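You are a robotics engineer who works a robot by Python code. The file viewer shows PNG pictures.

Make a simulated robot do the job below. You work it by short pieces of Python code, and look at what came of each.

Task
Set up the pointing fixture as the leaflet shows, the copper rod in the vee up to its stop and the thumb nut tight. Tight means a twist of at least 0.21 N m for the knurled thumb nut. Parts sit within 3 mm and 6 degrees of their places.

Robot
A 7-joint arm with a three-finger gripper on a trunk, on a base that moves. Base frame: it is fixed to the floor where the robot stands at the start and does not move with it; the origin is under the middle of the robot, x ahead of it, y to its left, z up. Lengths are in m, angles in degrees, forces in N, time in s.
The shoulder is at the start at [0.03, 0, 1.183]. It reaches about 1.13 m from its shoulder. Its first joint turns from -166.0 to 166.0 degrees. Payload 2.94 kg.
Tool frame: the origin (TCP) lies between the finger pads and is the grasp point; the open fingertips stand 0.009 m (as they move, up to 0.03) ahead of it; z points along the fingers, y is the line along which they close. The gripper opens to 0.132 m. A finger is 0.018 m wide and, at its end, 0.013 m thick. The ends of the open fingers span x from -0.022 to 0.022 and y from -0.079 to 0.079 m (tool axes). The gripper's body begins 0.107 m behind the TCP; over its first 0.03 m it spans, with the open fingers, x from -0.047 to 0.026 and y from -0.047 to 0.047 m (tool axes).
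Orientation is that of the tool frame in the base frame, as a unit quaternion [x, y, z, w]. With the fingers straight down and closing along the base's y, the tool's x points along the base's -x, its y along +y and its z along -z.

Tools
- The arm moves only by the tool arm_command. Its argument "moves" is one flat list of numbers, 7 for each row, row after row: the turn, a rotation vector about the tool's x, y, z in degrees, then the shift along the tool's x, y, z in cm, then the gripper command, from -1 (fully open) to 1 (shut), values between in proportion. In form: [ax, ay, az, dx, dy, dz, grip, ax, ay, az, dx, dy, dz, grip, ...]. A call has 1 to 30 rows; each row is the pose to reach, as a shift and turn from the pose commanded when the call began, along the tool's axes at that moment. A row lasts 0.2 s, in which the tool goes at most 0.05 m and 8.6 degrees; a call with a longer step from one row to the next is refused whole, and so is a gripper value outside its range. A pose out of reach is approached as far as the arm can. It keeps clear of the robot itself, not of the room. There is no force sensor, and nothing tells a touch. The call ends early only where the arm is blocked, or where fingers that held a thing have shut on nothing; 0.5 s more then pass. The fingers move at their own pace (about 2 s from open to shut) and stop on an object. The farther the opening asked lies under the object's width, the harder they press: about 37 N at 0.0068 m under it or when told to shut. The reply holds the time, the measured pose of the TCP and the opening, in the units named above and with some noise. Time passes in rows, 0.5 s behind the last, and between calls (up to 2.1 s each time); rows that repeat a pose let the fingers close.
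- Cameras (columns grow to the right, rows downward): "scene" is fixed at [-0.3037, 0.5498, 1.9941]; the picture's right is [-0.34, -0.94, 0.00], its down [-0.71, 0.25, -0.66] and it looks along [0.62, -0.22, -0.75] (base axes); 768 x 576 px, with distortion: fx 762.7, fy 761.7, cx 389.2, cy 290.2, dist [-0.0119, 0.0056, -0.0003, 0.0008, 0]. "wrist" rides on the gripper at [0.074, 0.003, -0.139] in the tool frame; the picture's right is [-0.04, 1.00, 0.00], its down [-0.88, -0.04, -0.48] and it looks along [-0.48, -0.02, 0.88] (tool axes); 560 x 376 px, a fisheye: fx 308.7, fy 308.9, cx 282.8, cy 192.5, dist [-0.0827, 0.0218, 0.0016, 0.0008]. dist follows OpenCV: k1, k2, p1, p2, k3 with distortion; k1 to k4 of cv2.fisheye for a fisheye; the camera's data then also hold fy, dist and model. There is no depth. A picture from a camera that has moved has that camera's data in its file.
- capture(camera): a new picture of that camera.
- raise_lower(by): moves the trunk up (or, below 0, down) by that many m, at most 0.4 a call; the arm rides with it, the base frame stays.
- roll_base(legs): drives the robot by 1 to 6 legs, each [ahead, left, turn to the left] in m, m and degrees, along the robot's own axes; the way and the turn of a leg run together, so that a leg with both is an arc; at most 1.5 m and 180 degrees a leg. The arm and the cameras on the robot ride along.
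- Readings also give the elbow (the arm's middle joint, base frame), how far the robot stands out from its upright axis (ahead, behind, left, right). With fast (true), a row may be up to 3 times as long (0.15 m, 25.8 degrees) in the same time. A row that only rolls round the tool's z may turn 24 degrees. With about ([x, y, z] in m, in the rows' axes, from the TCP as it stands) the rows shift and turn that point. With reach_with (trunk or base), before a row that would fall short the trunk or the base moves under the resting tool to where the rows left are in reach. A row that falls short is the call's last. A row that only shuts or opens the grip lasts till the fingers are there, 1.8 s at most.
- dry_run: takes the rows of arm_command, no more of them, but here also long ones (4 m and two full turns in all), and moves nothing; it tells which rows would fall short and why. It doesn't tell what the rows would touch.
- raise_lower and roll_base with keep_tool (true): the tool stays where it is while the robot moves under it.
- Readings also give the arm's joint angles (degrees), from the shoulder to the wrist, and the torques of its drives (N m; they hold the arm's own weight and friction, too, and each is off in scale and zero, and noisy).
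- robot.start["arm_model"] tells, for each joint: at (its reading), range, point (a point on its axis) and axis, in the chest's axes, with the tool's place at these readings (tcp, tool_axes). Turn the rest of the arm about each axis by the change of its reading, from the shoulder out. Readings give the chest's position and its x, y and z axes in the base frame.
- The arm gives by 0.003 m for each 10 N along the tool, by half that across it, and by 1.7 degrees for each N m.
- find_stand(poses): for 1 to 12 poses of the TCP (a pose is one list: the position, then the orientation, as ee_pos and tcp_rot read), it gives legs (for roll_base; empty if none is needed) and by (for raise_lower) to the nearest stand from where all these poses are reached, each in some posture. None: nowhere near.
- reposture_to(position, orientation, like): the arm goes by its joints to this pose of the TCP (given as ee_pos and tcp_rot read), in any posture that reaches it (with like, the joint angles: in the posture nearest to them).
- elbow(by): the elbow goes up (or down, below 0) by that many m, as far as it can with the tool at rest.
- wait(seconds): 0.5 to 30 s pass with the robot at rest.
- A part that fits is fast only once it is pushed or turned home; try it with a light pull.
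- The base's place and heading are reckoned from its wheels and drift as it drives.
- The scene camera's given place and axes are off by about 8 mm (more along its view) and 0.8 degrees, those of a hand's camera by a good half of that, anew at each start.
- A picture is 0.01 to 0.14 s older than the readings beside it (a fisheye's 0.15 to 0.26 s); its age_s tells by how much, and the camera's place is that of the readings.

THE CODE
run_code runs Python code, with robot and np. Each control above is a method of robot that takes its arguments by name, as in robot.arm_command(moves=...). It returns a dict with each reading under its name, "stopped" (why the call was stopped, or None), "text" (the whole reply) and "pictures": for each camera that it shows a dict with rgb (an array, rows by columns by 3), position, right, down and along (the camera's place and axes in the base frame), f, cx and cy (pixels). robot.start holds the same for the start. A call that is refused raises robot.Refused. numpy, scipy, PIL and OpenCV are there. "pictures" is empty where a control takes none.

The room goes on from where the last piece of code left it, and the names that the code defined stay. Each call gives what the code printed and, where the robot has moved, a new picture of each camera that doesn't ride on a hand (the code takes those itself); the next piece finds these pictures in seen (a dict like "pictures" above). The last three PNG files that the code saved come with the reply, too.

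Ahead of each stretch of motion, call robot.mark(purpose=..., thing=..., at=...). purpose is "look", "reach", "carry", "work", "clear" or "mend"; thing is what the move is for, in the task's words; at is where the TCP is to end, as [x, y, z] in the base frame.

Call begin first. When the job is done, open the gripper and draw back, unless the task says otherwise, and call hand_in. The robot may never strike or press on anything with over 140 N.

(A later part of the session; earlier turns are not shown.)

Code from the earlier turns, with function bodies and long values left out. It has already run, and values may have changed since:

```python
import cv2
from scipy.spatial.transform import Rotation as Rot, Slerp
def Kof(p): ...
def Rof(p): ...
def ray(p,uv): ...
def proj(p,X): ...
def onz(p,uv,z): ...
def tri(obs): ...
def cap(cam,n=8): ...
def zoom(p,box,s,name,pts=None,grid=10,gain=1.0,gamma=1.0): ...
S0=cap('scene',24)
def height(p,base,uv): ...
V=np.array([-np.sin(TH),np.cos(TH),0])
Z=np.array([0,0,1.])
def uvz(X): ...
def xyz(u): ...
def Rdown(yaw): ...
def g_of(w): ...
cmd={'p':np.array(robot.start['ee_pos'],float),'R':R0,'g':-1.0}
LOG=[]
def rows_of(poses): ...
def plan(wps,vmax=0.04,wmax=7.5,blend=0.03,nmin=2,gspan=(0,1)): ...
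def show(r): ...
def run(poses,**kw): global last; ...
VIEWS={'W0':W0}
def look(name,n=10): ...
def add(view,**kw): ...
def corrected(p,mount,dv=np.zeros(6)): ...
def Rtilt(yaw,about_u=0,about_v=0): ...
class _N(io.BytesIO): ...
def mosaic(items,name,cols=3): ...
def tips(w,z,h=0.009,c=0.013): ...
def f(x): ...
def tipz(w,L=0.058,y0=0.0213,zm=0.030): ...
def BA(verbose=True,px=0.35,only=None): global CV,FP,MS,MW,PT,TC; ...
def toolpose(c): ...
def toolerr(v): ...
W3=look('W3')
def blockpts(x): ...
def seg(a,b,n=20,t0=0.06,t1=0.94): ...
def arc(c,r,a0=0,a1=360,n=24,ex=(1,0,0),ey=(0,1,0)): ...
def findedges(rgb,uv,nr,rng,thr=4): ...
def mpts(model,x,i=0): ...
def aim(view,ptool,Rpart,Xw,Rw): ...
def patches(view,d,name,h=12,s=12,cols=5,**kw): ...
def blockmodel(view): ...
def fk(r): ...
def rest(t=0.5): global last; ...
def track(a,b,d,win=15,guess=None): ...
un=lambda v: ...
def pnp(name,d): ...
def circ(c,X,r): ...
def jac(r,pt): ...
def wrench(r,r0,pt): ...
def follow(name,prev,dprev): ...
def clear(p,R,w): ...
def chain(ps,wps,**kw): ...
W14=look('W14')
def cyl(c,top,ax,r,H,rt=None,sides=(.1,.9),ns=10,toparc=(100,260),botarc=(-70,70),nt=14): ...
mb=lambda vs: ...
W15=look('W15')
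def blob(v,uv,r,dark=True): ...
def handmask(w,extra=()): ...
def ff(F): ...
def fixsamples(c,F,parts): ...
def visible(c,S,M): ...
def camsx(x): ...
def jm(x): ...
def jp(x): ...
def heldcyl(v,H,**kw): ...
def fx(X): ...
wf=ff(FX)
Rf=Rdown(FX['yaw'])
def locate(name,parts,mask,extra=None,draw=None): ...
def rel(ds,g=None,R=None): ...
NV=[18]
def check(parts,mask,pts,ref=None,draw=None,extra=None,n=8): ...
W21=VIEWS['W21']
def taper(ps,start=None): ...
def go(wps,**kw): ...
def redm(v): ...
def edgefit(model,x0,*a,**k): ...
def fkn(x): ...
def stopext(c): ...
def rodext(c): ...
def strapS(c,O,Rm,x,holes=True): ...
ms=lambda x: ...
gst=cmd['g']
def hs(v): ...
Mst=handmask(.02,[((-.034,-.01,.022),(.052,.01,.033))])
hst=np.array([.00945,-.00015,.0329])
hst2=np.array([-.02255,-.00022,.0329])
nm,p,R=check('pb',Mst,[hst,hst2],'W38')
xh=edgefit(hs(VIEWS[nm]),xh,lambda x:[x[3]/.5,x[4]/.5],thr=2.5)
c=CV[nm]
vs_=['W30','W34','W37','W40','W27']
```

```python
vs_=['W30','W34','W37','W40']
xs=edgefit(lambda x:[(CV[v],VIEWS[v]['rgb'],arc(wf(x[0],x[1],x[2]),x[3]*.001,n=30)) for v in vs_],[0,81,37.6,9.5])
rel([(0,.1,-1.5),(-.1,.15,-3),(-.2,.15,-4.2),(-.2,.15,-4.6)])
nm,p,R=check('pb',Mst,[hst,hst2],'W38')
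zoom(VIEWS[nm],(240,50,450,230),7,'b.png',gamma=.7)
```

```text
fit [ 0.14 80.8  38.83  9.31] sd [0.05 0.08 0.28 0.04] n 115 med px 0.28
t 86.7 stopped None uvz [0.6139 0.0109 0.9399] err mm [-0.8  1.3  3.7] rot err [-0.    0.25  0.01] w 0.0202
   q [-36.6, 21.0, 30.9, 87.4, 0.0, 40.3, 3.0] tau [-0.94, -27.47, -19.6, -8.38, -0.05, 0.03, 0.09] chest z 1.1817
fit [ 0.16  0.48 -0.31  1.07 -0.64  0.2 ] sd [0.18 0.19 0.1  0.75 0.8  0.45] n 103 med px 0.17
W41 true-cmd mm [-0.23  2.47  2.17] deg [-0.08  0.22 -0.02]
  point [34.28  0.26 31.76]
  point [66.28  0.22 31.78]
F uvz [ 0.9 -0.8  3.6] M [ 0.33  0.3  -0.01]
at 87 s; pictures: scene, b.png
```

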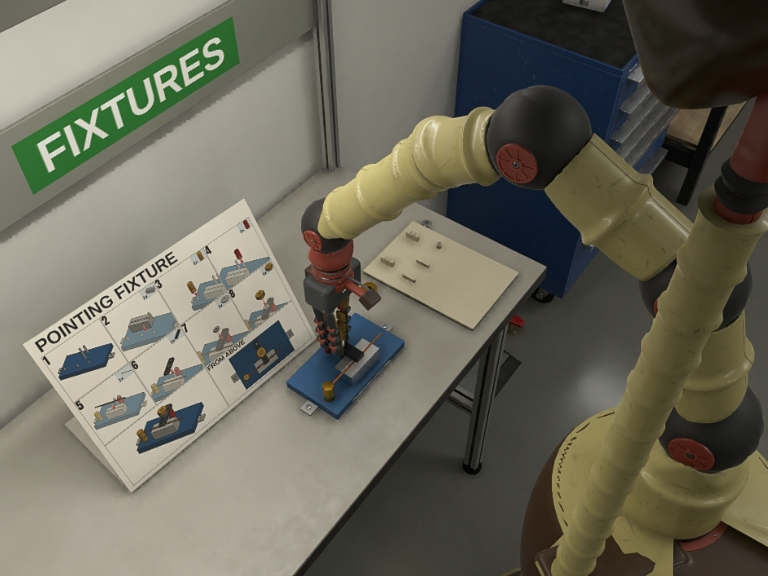

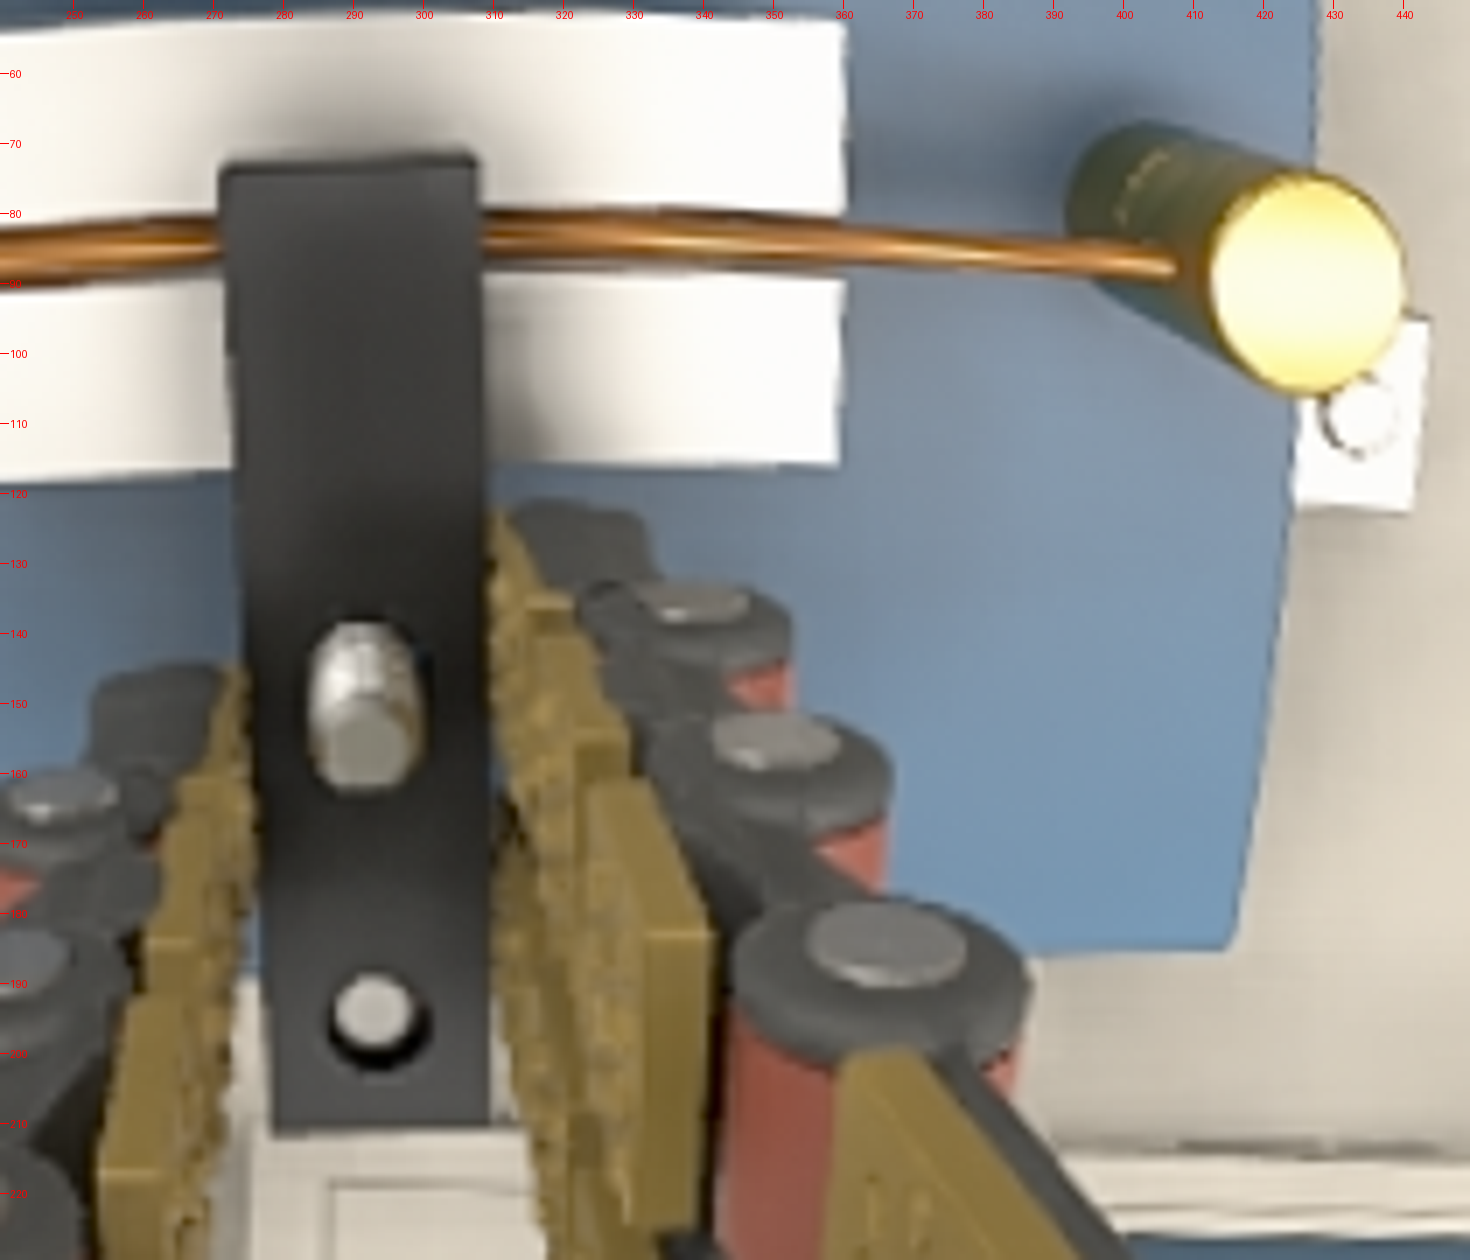

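```python
xw=edgefit(lambda x:[(CV[v],VIEWS[v]['rgb'],np.r_[cyl(CV[v],xyz(x[:3]*.001),-Z,x[3]*.001,x[4]*.001,sides=None,toparc=(95,265)),arc(xyz(x[:3]*.001),x[5]*.001,n=14)]) for v in ['W1','W2','W3','W28','W21']],[688.8,-386.8,860,11,4,4.3])
te=un(PT['tray_far_r']-PT['tray_near_r']);tn=un(np.cross(Z,te));wc=xyz(xw[:3]*.001)
print('tray edge from washer centre',(PT['tray_far_r']-wc)@tn,uvz(PT['tray_far_r']),np.degrees(np.arctan2(te[1],te[0])))
print(uvz(onz(CV['W28'],[(270,238.4),(310,237.6)],.864)),uvz(onz(CV['W3'],[(323,260),(323.4,285)],.864)))
def trayclear(p,R):
    out=[]
    for w in(.021,.030):
        Q=R.apply([[.022,w/2,0],[.022,w/2+.013,0],[.009,-w/2,0],[.009,-w/2-.013,0]])+p;out.append(np.round((PT['tray_far_r']-Q)@tn*1000,1))
    return out
for al in(12,15,18,21):
    Rw=Rdown(34.6-90-al);print(al,trayclear(wc-Rw.apply([.0055,0,0]),Rw))
```

```text
fit [ 688.92 -386.76  860.14   10.7     0.83    4.19] sd [0.11 0.08 0.15 0.11 0.27 0.08] n 201 med px 0.21
tray edge from washer centre 0.015973354154222717 [ 0.7145 -0.3706  0.8639] 34.502896185816496
[[ 0.6651 -0.3706  0.864 ]
 [ 0.6991 -0.371   0.864 ]] [[ 0.6693 -0.3716  0.864 ]
 [ 0.6981 -0.3711  0.864 ]]
12 [array([ 2. ,  4.7, 10.4,  7.7]), array([2.9, 5.6, 9.5, 6.8])]
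15 [array([2.7, 6.1, 9.9, 6.5]), array([3.9, 7.2, 8.7, 5.4])]
18 [array([3.5, 7.5, 9.4, 5.4]), array([4.9, 8.9, 8. , 4. ])]
21 [array([4.3, 8.9, 9. , 4.3]), array([ 5.9, 10.5,  7.4,  2.7])]
at 87 s; pictures: none, as the robot has not moved
```

```python
robot.mark(purpose='clear',thing='strap',at=(cmd['p']+Z*.04).tolist())
p0=cmd['p']+Z*.0016;g30=g_of(0.031)
run([(p0,cmd['R'],gst),(p0,cmd['R'],g30)])
Rw=Rdown(34.6-90-18);pw=wc-Rw.apply([.0055,0,0])-xyz([-.0006,.0018,0])
robot.mark(purpose='reach',thing='washer',at=(pw+Z*.027).tolist())
ps=taper(plan([(cmd['p']+Z*.045,cmd['R'],g30),(pw+xyz([-.01,.04,.095]),Rdown(34.6-100),g30),(pw+Z*.048,Rw,g30)],vmax=0.036,blend=0.02,wmax=8.2))
print(min(clear(p,R,.03).min() for p,R,g in ps),len(ps))
run(ps)
NV[0]+=1;nm='W%d'%NV[0];v=look(nm,16);print(nm)
zoom(v,(0,0,560,376),3,'a.png',grid=20,pts=proj(corrected(v,MW),list(PT.values())))
mosaic([(v,(260,115,330,185),8,{}),(W3,(280,255,330,295),12,{}),(W21,(80,275,115,310),16,{})],'b.png')
```

```text
t 87.6 stopped None uvz [0.6137 0.0114 0.9399] err mm [-1.   1.8  2.1] rot err [-0.11  0.28  0.01] w 0.031
   q [-36.7, 21.0, 30.9, 87.3, -0.1, 40.4, 3.1] tau [0.15, -28.08, -21.76, -9.13, 0.08, -0.05, 0.09] chest z 1.1817
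67.0 20
t 92.0 stopped None uvz [ 0.6863 -0.3932  0.9085] err mm [-1.6  0.6  0.4] rot err [-0.08  0.22 -0.02] w 0.031
   q [-4.4, 47.8, 19.3, 57.1, -0.2, 55.4, 77.8] tau [0.04, -37.85, -24.98, -11.87, -0.11, -0.08, 0.03] chest z 1.1815
W42
at 92 s; pictures: scene, a.png, b.png
```

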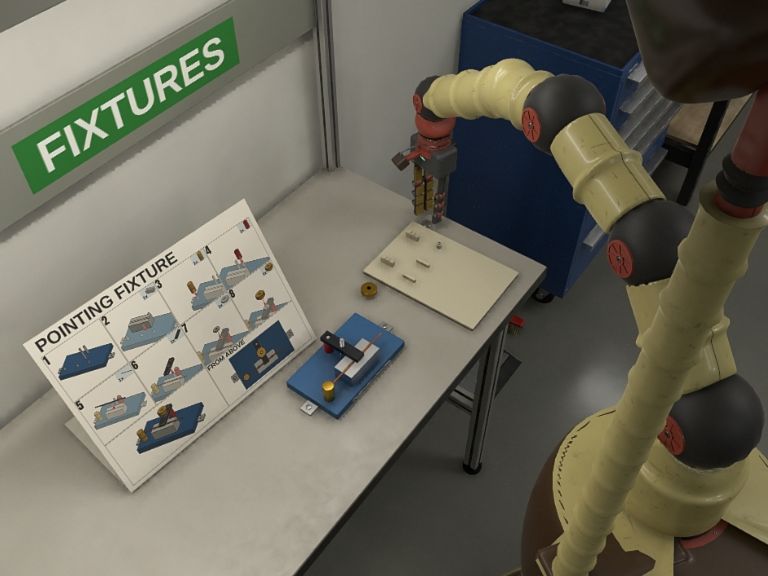

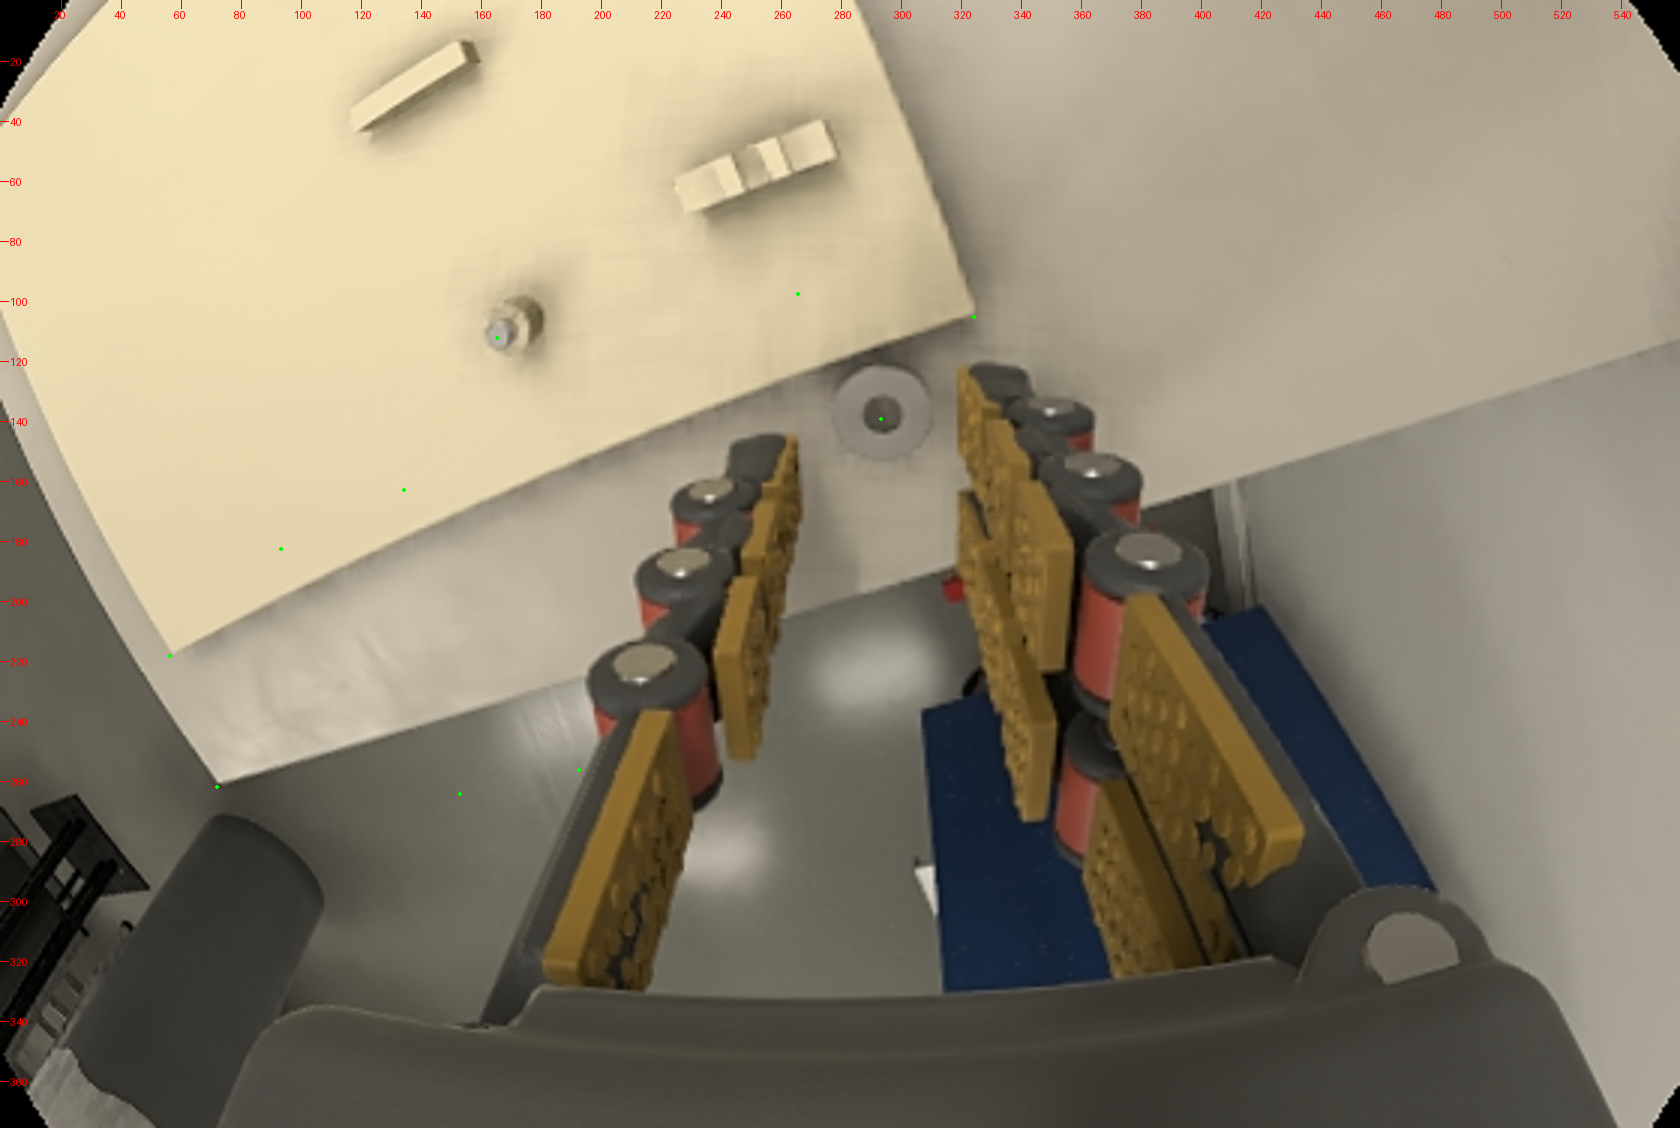

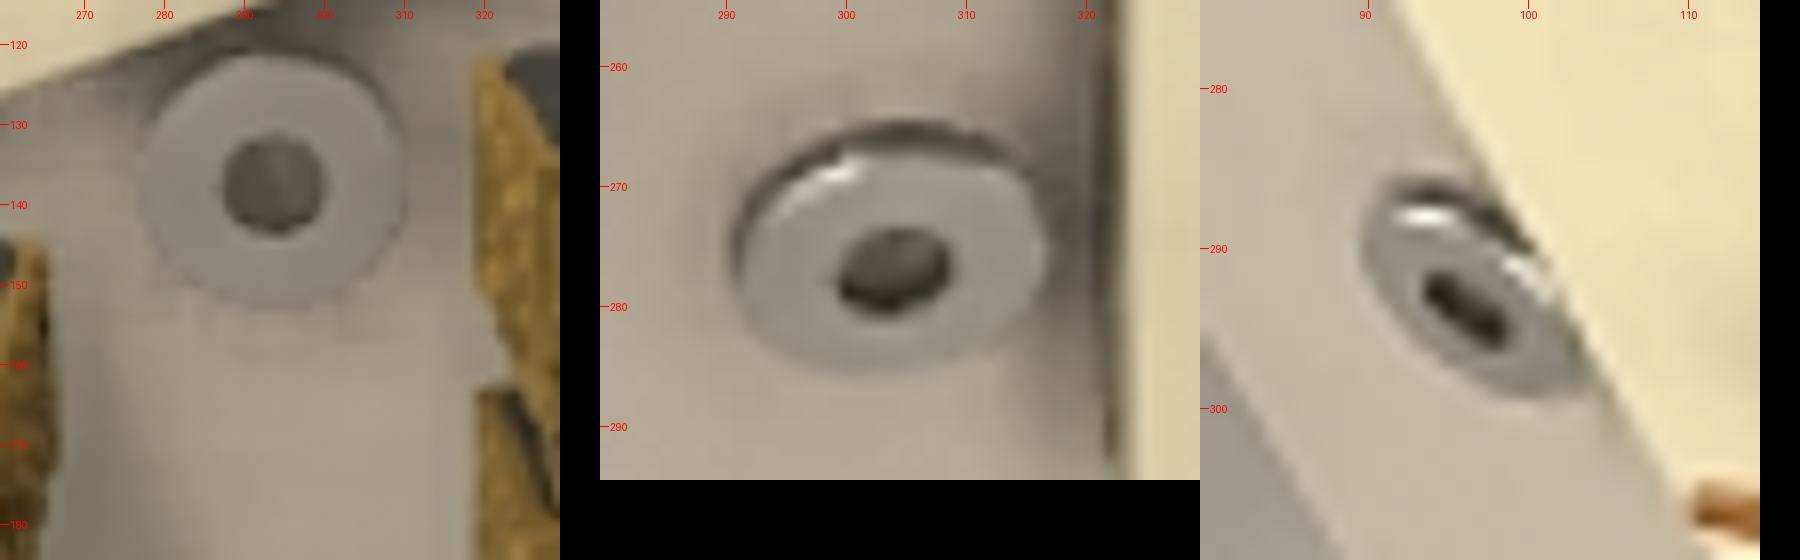

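```python
W42=VIEWS['W42']
d42=dict(washer=(293.7,137.7),tray_far_r=(324.6,103.7),peg=(166.2,111),tray_near_r=(57.7,217.5),tablecorner=(73,260.8))
p,R=pnp('W42',d42);wt=R.inv().apply(PT['washer']-p);print(wt)
e=onz(CV['W3'],(304.3,264.3),.856);print('rim check',np.linalg.norm((e-wc)[:2]))
pg=cmd['p']+R.apply([wt[0]-.0055,wt[1],0])-Z*(wt[2]+.0038-.030)
print(uvz(pg-cmd['p']))
ps=plan([(pg+Z*.008,Rw,g30),(pg+Z*.001,Rw,g30)],vmax=0.01)
run(ps+[(pg+Z*.0002,Rw,g30),(pg,Rw,g30)])
NV[0]+=1;nm='W%d'%NV[0];v=look(nm,12);print(nm)
def retrack(a,b,d,win=17):
    g=lambda p:cv2.cvtColor(np.clip(p['rgb']*140/p['rgb'][:320].mean(),0,255).astype(np.uint8),cv2.COLOR_RGB2GRAY)
    P=np.float32(list(d.values())).reshape(-1,1,2);Q0=np.float32(proj(corrected(b,MW),[PT[k] for k in d])).reshape(-1,1,2)
    Q,st,e=cv2.calcOpticalFlowPyrLK(g(a),g(b),P,Q0,winSize=(win,win),maxLevel=0,criteria=(3,50,0.001),flags=cv2.OPTFLOW_USE_INITIAL_FLOW)
    return {k:tuple(q) for k,q in zip(d,Q.reshape(-1,2).astype(float))}
d43=retrack(W42,v,d42);p,R=pnp(nm,d43);print(R.inv().apply(PT['washer']-p));wrench(LOG[-1][1],W42['r'],p-Z*.03)
zoom(v,(220,80,380,220),8,'a.png')
```

```text
pnp dv [ 0.02 -0.36  1.34] [-0.07  0.03 -0.16] res {'washer': 0.1, 'tray_far_r': 0.0, 'peg': 0.1, 'tray_near_r': 0.3, 'tablecorner': 0.2}
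W42 true-cmd mm [-1.94  1.91  0.91] deg [-0.03  0.2  -0.17]
[0.0058 0.0013 0.0492]
rim check 0.010741094509543338
[ 0.0014 -0.0001 -0.023 ]
t 93.4 stopped None uvz [ 0.687 -0.393  0.889] err mm [-2.3  0.9  3.8] rot err [-0.15  0.07  0.07] w 0.031
   q [-4.4, 49.7, 19.5, 56.0, -0.1, 54.4, 77.8] tau [-1.35, -34.39, -22.57, -11.33, 0.05, -0.5, 0.17] chest z 1.1817
W43
pnp dv [-1.   -0.99 -0.4 ] [-0.04 -0.   -0.16] res {'washer': 0.6, 'tray_far_r': 0.9, 'peg': 0.4, 'tray_near_r': 0.2, 'tablecorner': 0.2}
W43 true-cmd mm [-1.07  0.9   3.15] deg [ 0.01  0.08 -0.1 ]
[ 0.0061 -0.0013  0.0284]
F uvz [-2.5 -0.2  5. ] M [ 0.16 -0.28  0.13]
at 93 s; pictures: scene, a.png
```

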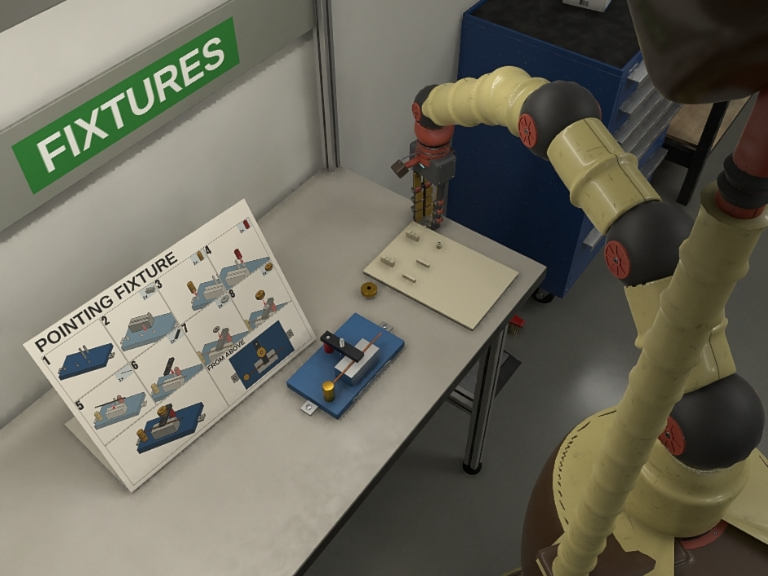

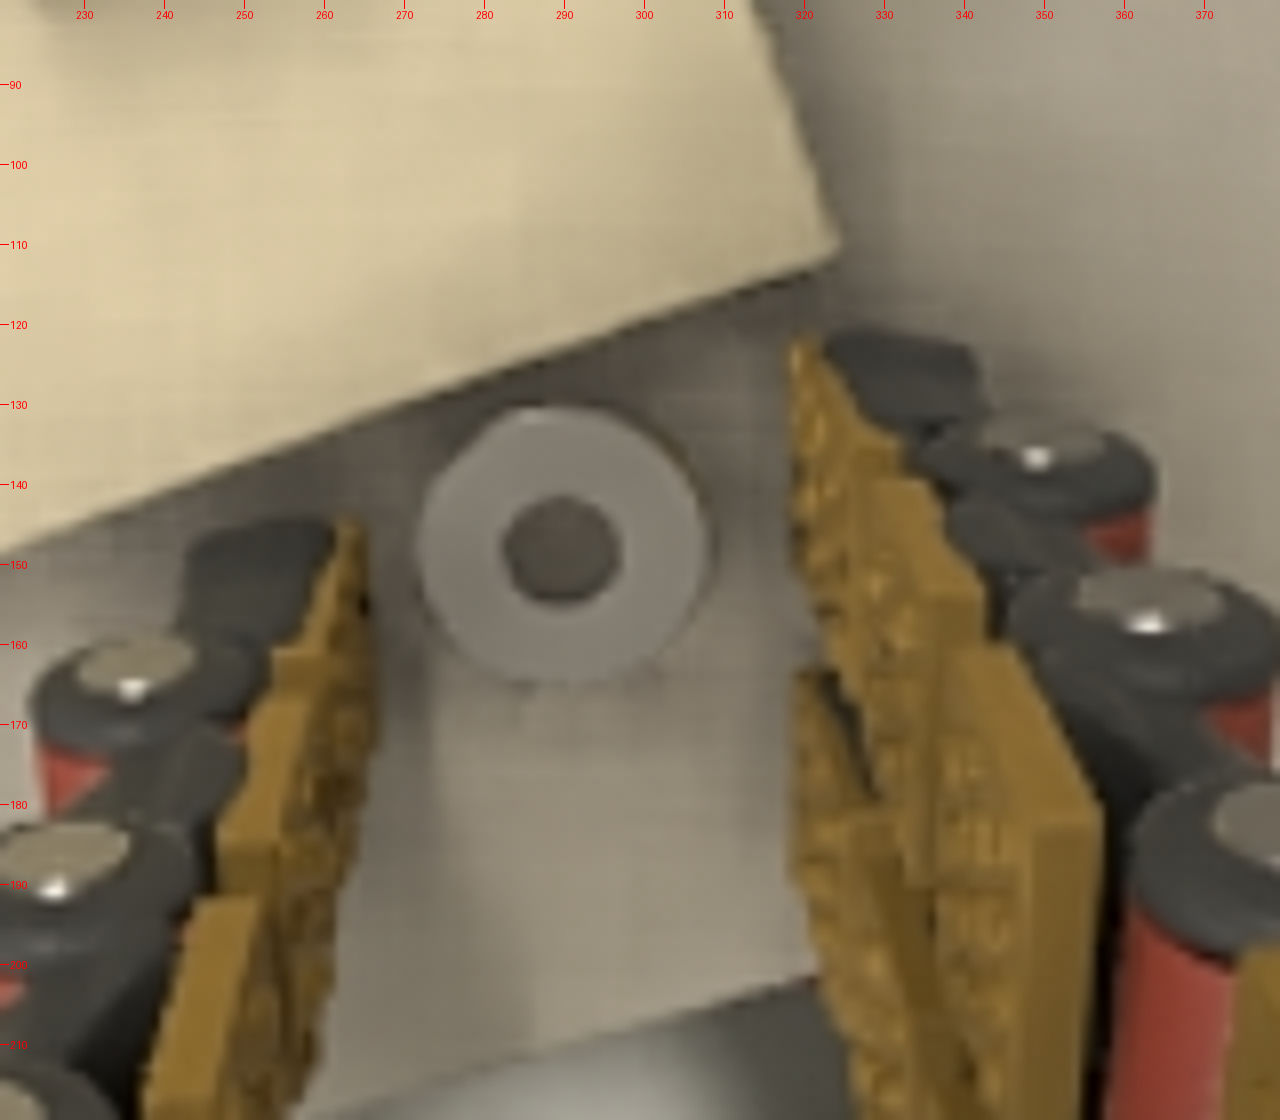

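```python
pg=cmd['p']+Z*.0012+R.apply([.0003,-.0009,0]);gw=g_of(0.013)
run([(pg,Rw,g30),(pg,Rw,gw)])
NV[0]+=1;nm='W%d'%NV[0];v=look(nm,12);print(nm)
d44=retrack(VIEWS['W43'],v,{k:d43[k] for k in d43 if k!='washer'});p,R=pnp(nm,d44);print(R.inv().apply(PT['washer']-p));wrench(LOG[-1][1],W42['r'],p-Z*.03)
def wm(v):
    def m(x):
        Q=Rot.from_rotvec([x[3],x[4],0],degrees=True).as_matrix()
        return [(TC,v['rgb'],np.r_[arc(x[:3]*.001,x[5]*.001,n=40,ex=Q[:,0],ey=Q[:,1]),arc(x[:3]*.001,x[6]*.001,n=30,ex=Q[:,0],ey=Q[:,1])])]
    return m
xh=edgefit(wm(v),[5.8,0,28,0,0,10.8,4.25],lambda x:[(x[2]-28)/.3,x[3]/2,x[4]/3])
zoom(v,(240,100,350,200),10,'a.png',pts=mpts(wm(v),xh))
```

```text
t 95.0 stopped None uvz [ 0.687  -0.3926  0.8887] err mm [-1.4  0.7  2.3] rot err [-0.11 -0.04 -0.02] w 0.0207
   q [-4.4, 49.4, 19.7, 56.4, 0.0, 54.0, 77.7] tau [0.29, -35.45, -23.06, -10.21, -0.37, 0.07, 0.14] chest z 1.1806
W44
pnp dv [-0.18 -0.03 -0.48] [-0.12  0.07 -0.1 ] res {'tray_far_r': 0.2, 'peg': 0.4, 'tray_near_r': 0.4, 'tablecorner': 0.2}
W44 true-cmd mm [-1.03  0.97  1.25] deg [-0.08  0.04 -0.17]
[ 0.0058 -0.0004  0.0277]
F uvz [1.  0.1 3.1] M [ 0.21 -0.01  0.1 ]
fit [ 5.81 -0.07 28.    0.21 -1.66 10.49  4.31] sd [0.13 0.06 0.3  1.5  2.35 0.09 0.06] n 69 med px 0.19
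at 95 s; pictures: scene, a.png
```

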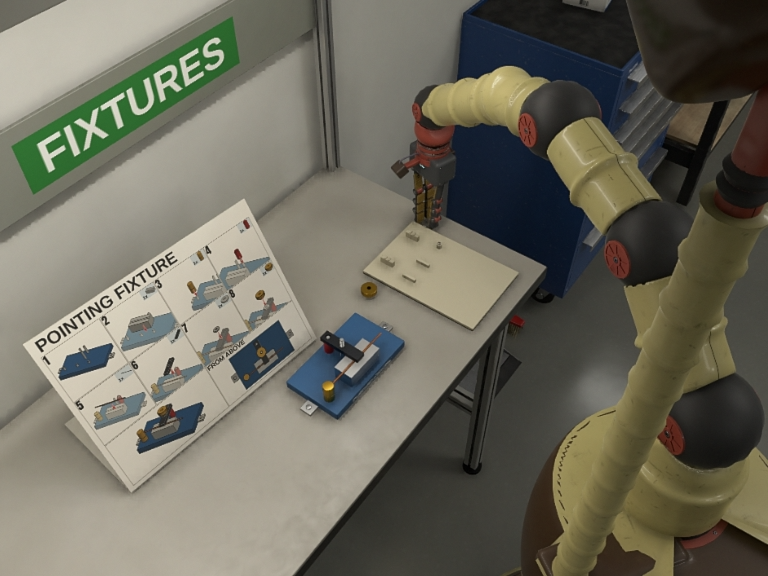

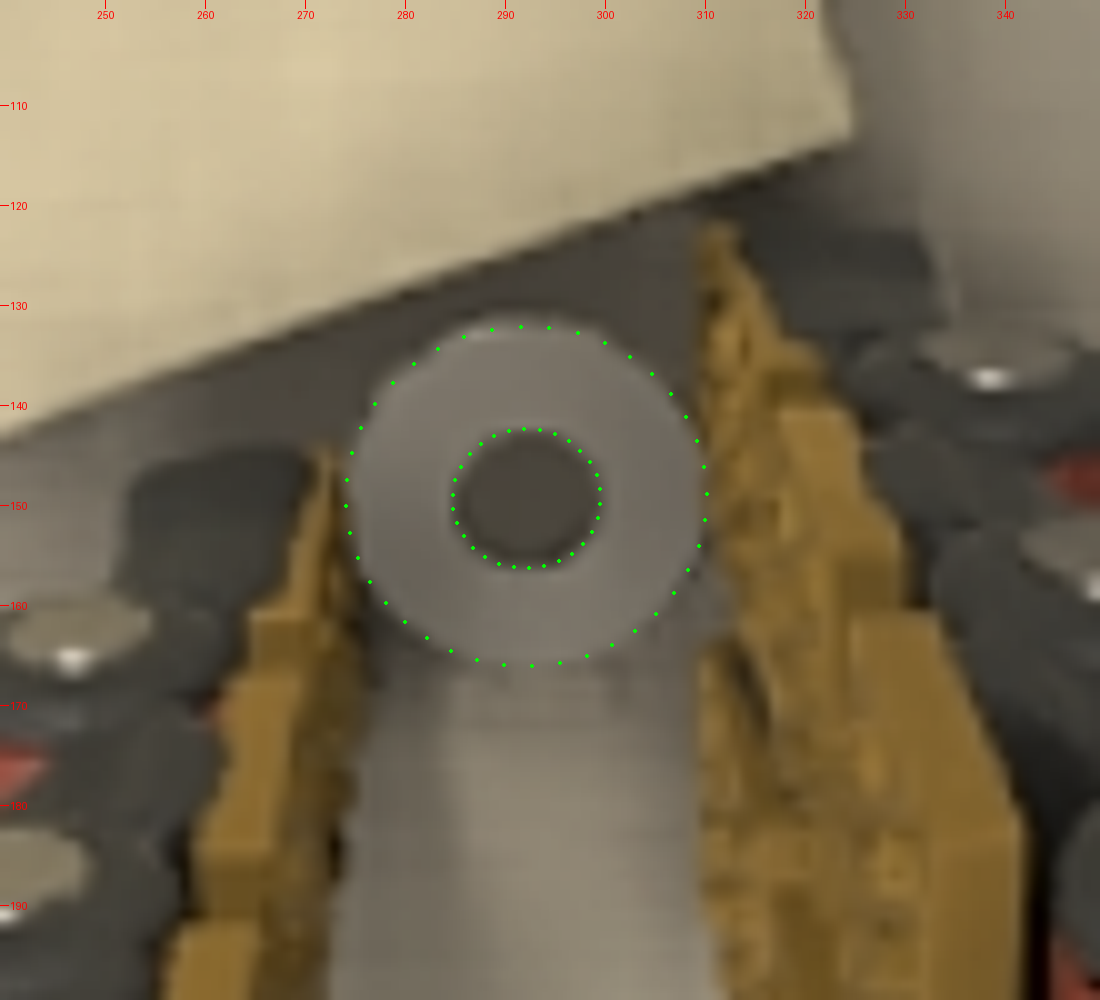

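```python
hw=np.array([.0058,-.00007,.0318])
robot.mark(purpose='carry',thing='washer',at=(wf(33.9,0,42)-Rf.apply(hw)).tolist())
Rc=Rot.from_rotvec(-.15*V,degrees=True)*Rf;OFF=xyz([-.0005,.0023,.0007])
ph=wf(33.9,0,62)-Rf.apply(hw)-OFF
ps=[(cmd['p']+Z*.003,Rw,gw)]
ps=taper(chain(ps,[(cmd['p']+Z*.06,Rw,gw),(xyz([.615,-.09,.992]),Rdown(20),gw),(ph+xyz([0,-.003,.02]),Rc,gw),(ph,Rc,gw)],vmax=0.033,blend=0.035,wmax=8))
print(min(clear(p,R,.02).min() for p,R,g in ps),len(ps))
run(ps)
Mw=handmask(.021,[((-.006,-.011,.028),(.017,.011,.032))])
nm,p,R=check('pb',Mw,[hw],draw='a.png',n=12)
xh=edgefit(wm(VIEWS[nm]),xh,lambda x:[(x[2]-28)/.3,x[3]/2,x[4]/3])
zoom(VIEWS[nm],(240,100,350,200),10,'b.png',pts=mpts(wm(VIEWS[nm]),xh))
```

```text
79.0 23
t 99.7 stopped None uvz [0.6082 0.0099 0.9673] err mm [-2.7  0.6  0.5] rot err [ 0.18  0.34 -0.02] w 0.0207
   q [-36.6, 18.3, 30.5, 87.9, 0.2, 43.2, 2.9] tau [-0.21, -27.45, -21.27, -10.3, -0.12, -0.01, 0.14] chest z 1.1816
fit [ 0.89 -0.08  0.38 -0.12 -0.25  0.64] sd [0.2  0.2  0.11 0.7  0.75 0.56] n 110 med px 0.19
W45 true-cmd mm [-0.3   1.76  0.42] deg [0.07 0.49 0.02]
  point [33.91 -0.5  61.75]
fit [ 5.95 -0.01 28.   -0.43 -2.02 11.15  4.14] sd [0.14 0.09 0.3  1.89 2.92 0.15 0.09] n 64 med px 0.28
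at 100 s; pictures: scene, a.png, b.png
```

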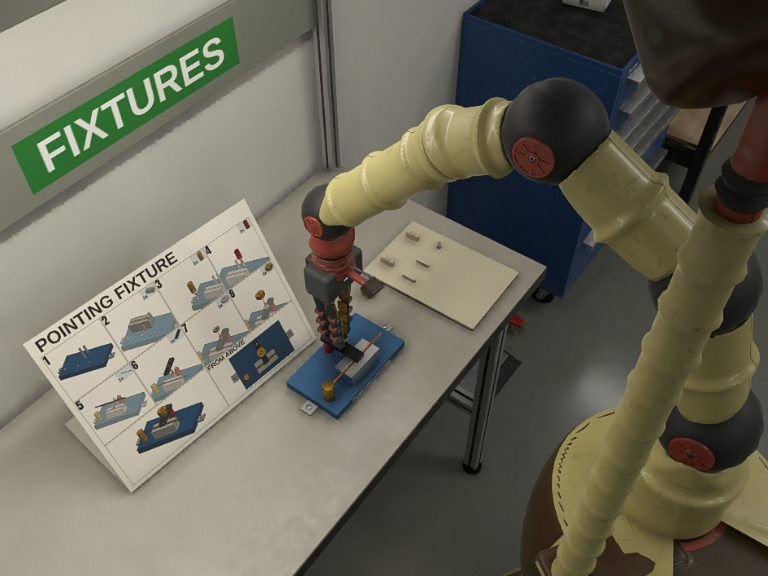

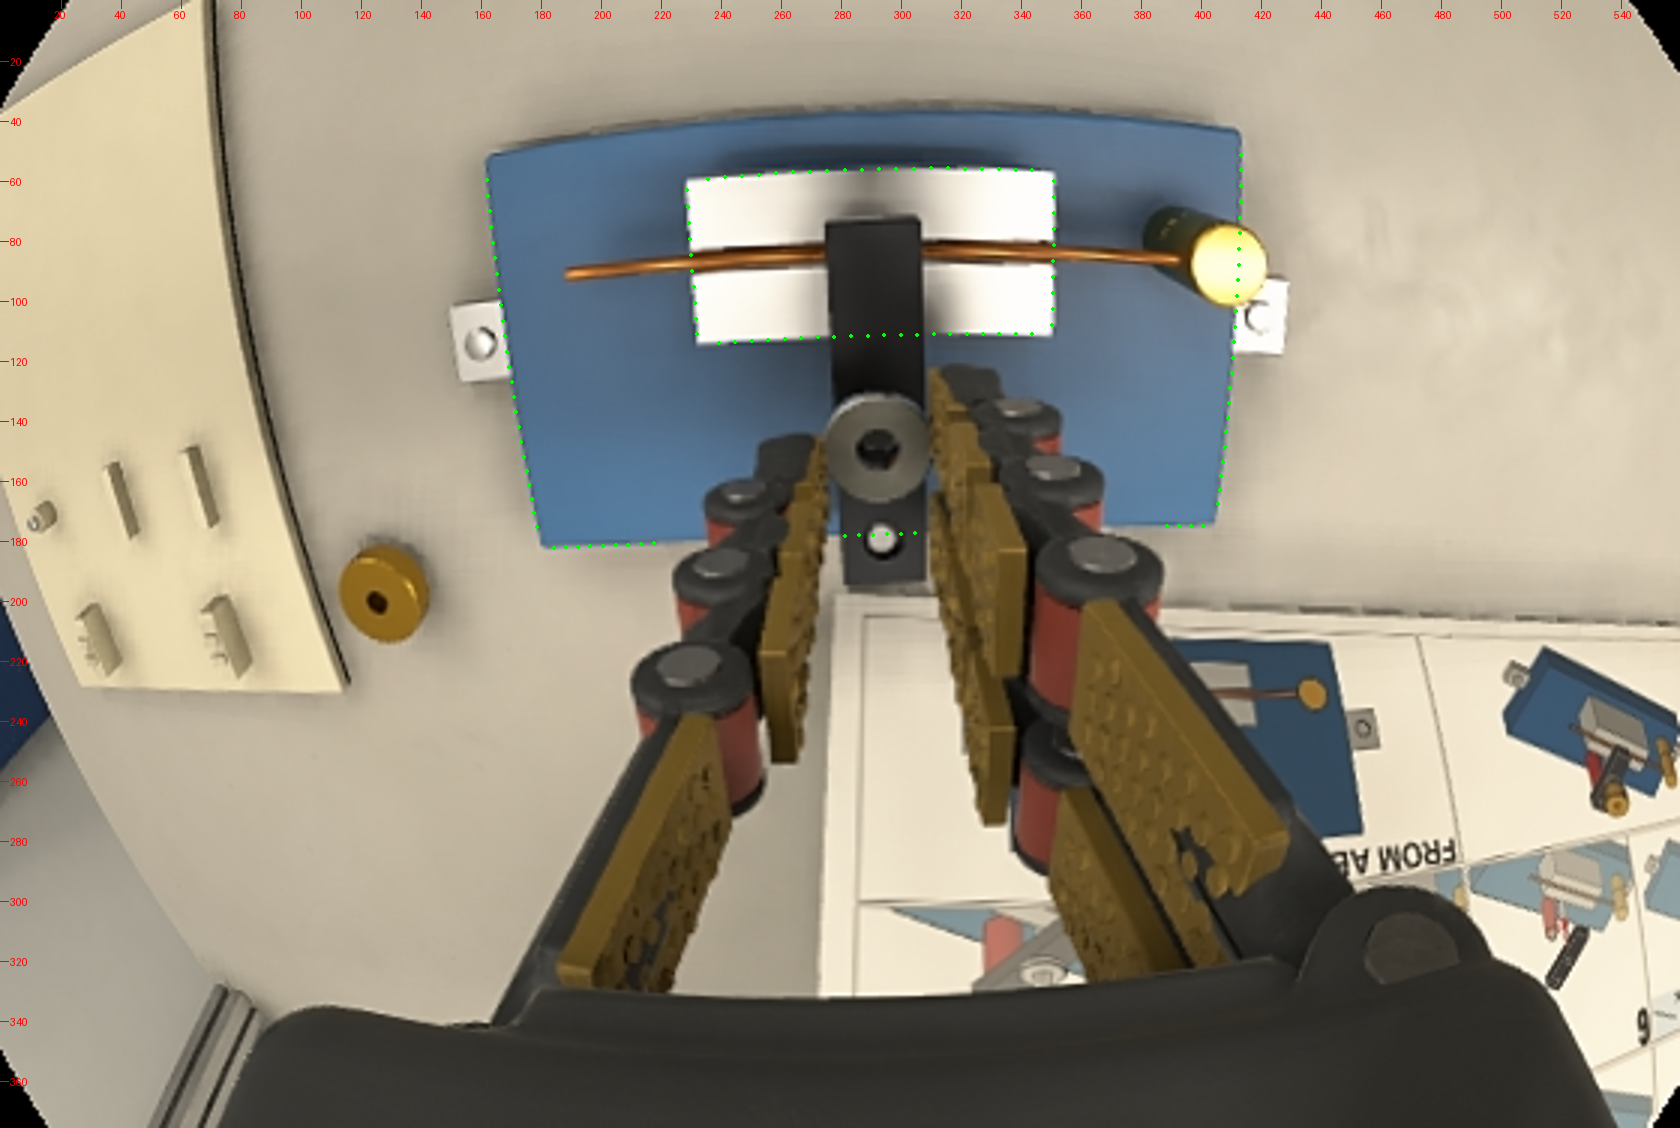

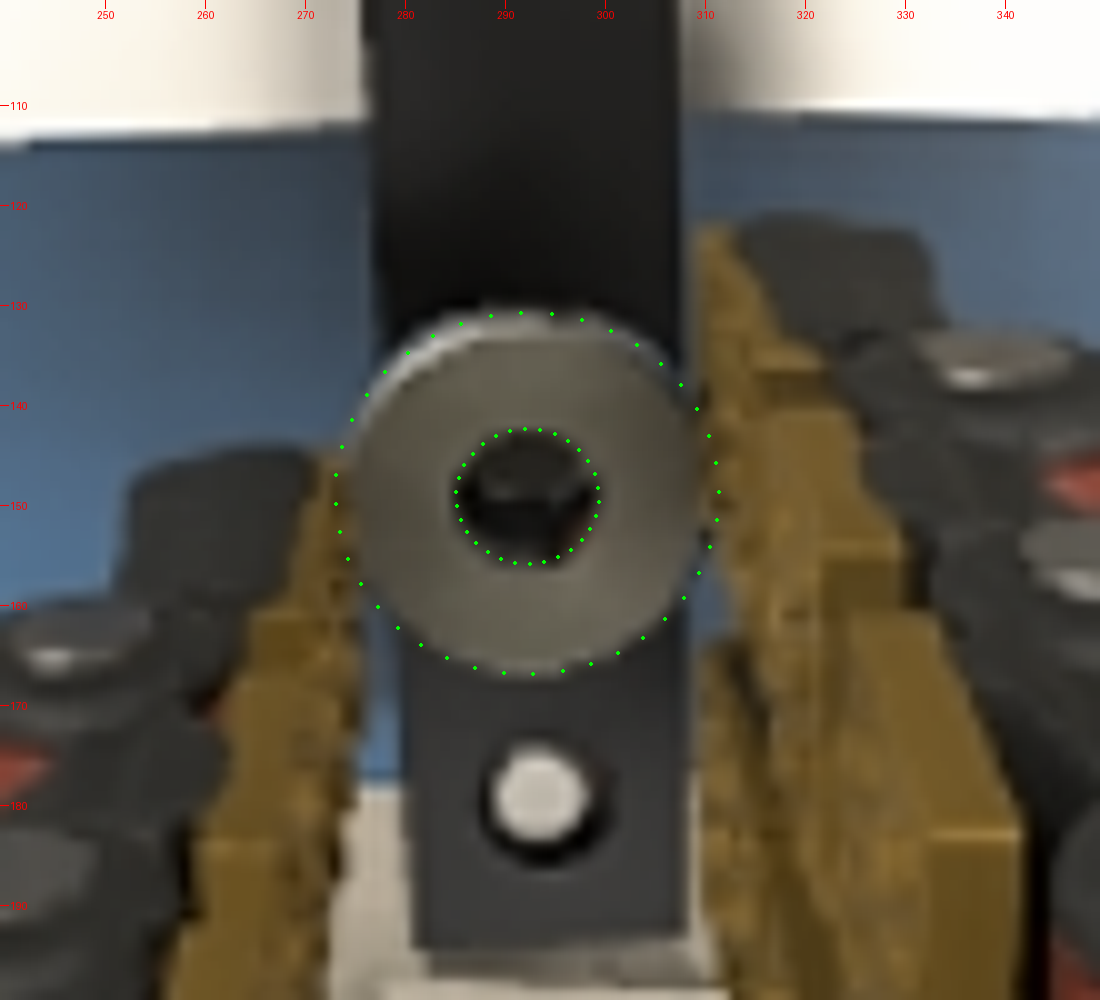

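```python
Mw=handmask(.021,[((-.04,-.011,.028),(.05,.011,.045))])
rel([(.25,.15,-1.3),(.4,.3,-2.8),(.45,.3,-3.7),(.45,.3,-3.9)])
nm,p,R=check('pb',Mw,[hw],n=12)
zoom(VIEWS[nm],(265,120,320,195),14,'b.png',gamma=.6,pts=circ(CV[nm],wf(33.9,0,56),.0035))
```

```text
t 100.7 stopped None uvz [0.6102 0.0103 0.9652] err mm [-1.2  0.6  2.3] rot err [ 0.18  0.34 -0.02] w 0.0207
   q [-36.7, 18.6, 30.6, 87.8, 0.1, 42.9, 3.0] tau [-0.87, -27.64, -22.02, -9.95, 0.0, -0.02, 0.09] chest z 1.1816
fit [ 0.36  0.76  0.93 -0.45 -0.89  0.6 ] sd [0.25 0.22 0.12 0.82 0.99 0.57] n 108 med px 0.19
W46 true-cmd mm [-0.95  2.83  1.72] deg [0.01 0.35 0.01]
  point [33.79  0.83 59.14]
at 101 s; pictures: scene, b.png
```

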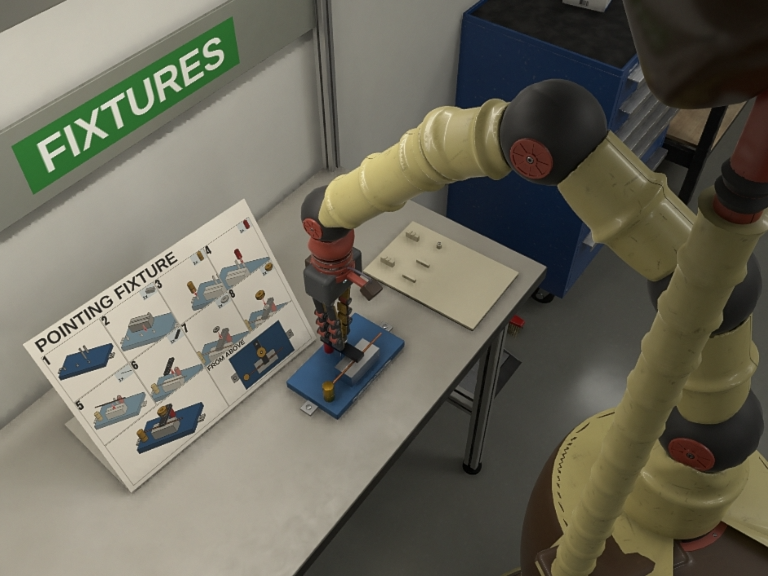

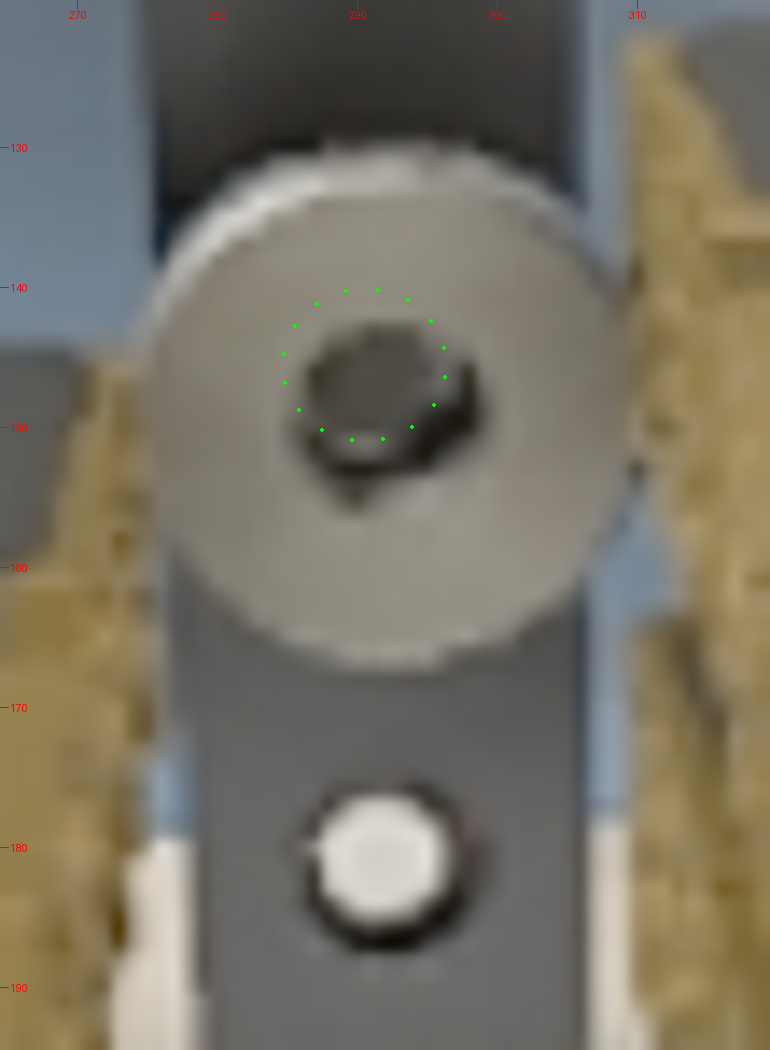

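```python
rel([(0,-.45,-.6),(0,-.5,-1.6),(0,-.45,-2.5),(0,-.45,-3.3),(0,-.45,-4),(0,-.45,-4.4)])
nm,p,R=check('pb',Mw,[hw],'W46',n=12)
zoom(VIEWS[nm],(265,120,320,195),14,'b.png',gamma=.6,pts=circ(CV[nm],wf(33.9,0,56),.0035))
```

```text
t 102.2 stopped None uvz [0.6102 0.0102 0.9597] err mm [-1.1  1.   1.2] rot err [ 0.18  0.34 -0.02] w 0.0207
   q [-36.6, 18.9, 30.8, 87.7, 0.1, 42.4, 2.9] tau [-0.68, -27.1, -22.44, -9.68, -0.05, -0.08, 0.21] chest z 1.1816
fit [ 0.12 -0.42  0.16  0.44 -0.14  0.31] sd [0.18 0.19 0.1  0.71 0.7  0.51] n 108 med px 0.14
W47 true-cmd mm [-0.61  1.93  0.77] deg [0.04 0.43 0.  ]
  point [34.09 -0.5  53.8 ]
F uvz [0.  0.4 0.2] M [0.07 0.05 0.11]
at 102 s; pictures: scene, b.png
```

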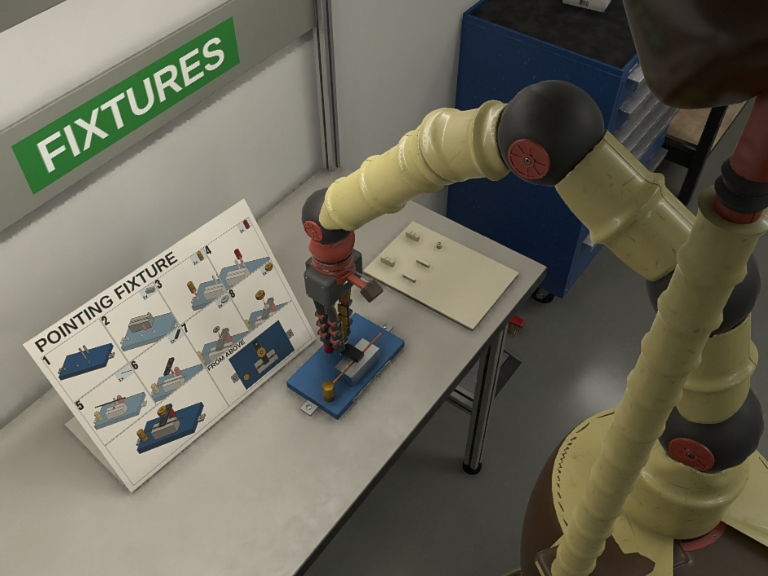

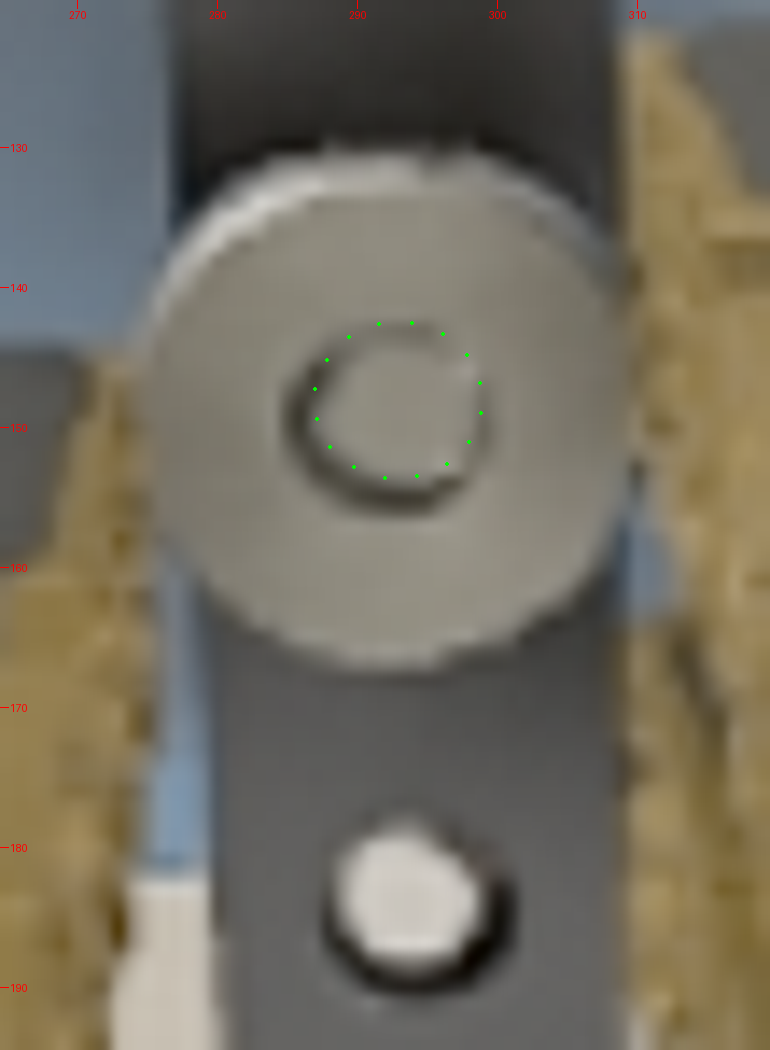

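```python
rel([(0,.1,-1.2),(0,.1,-3.5),(0,.1,-6.5),(0,.1,-9.3),(0,.1,-11.3),(0,.1,-12.3),(0,.1,-12.6)])
nm,p,R=check('pb',Mw,[hw],'W46',n=12)
zoom(VIEWS[nm],(265,120,320,195),14,'b.png',gamma=.6,pts=circ(CV[nm],wf(33.9,0,56),.0035))
def nutS(c,top,x,ax=-Z):
    return np.r_[cyl(c,top,ax,x[0]*.001,x[1]*.001,sides=None,toparc=(100,260),botarc=(-80,80),nt=20),arc(top,x[2]*.001,n=16)]
nvs=['W3','W6','W10','W14','W17','W21','W45','W37']
mn=lambda x:[(CV[v],VIEWS[v]['rgb'],nutS(CV[v],xyz(x[:3]*.001),x[3:])) for v in nvs]
xn=edgefit(mn,np.r_[uvz(PT['nuthole'])*1000,15.8,9,4])
mosaic([(VIEWS[v],(int(u)-22,int(w)-24,int(u)+22,int(w)+20),11,dict(pts=mpts(mn,xn,i),gamma=.8)) for i,v in enumerate(nvs) if v in('W3','W17','W21') for u,w in [proj(CV[v],PT['nuthole'])]]+[(S0,(354,276,384,306),16,dict(gamma=.7)),(W15,(495,110,555,170),8,{}),(W14,(480,185,530,235),10,{})],'a.png')
```

```text
t 103.6 stopped None uvz [0.6108 0.0093 0.9475] err mm [-0.5  0.   1.6] rot err [ 0.18  0.34 -0.02] w 0.0207
   q [-36.6, 19.8, 31.2, 87.4, 0.2, 41.4, 2.8] tau [-0.07, -27.15, -20.52, -8.69, 0.06, -0.07, 0.06] chest z 1.1816
fit [-1.55  0.38  0.91 -0.04 -1.75  0.09] sd [0.21 0.16 0.1  0.62 0.89 0.46] n 104 med px 0.11
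W48 true-cmd mm [-0.98  2.62  2.34] deg [ 0.01  0.3  -0.08]
  point [33.78  0.28 42.76]
F uvz [1.  0.6 2.3] M [-0.24  0.3  -0.02]
fit [ 669.77 -154.07  873.27   15.56   11.07    4.16] sd [0.06 0.06 0.08 0.07 0.16 0.05] n 432 med px 0.19
at 104 s; pictures: scene, b.png, a.png
```

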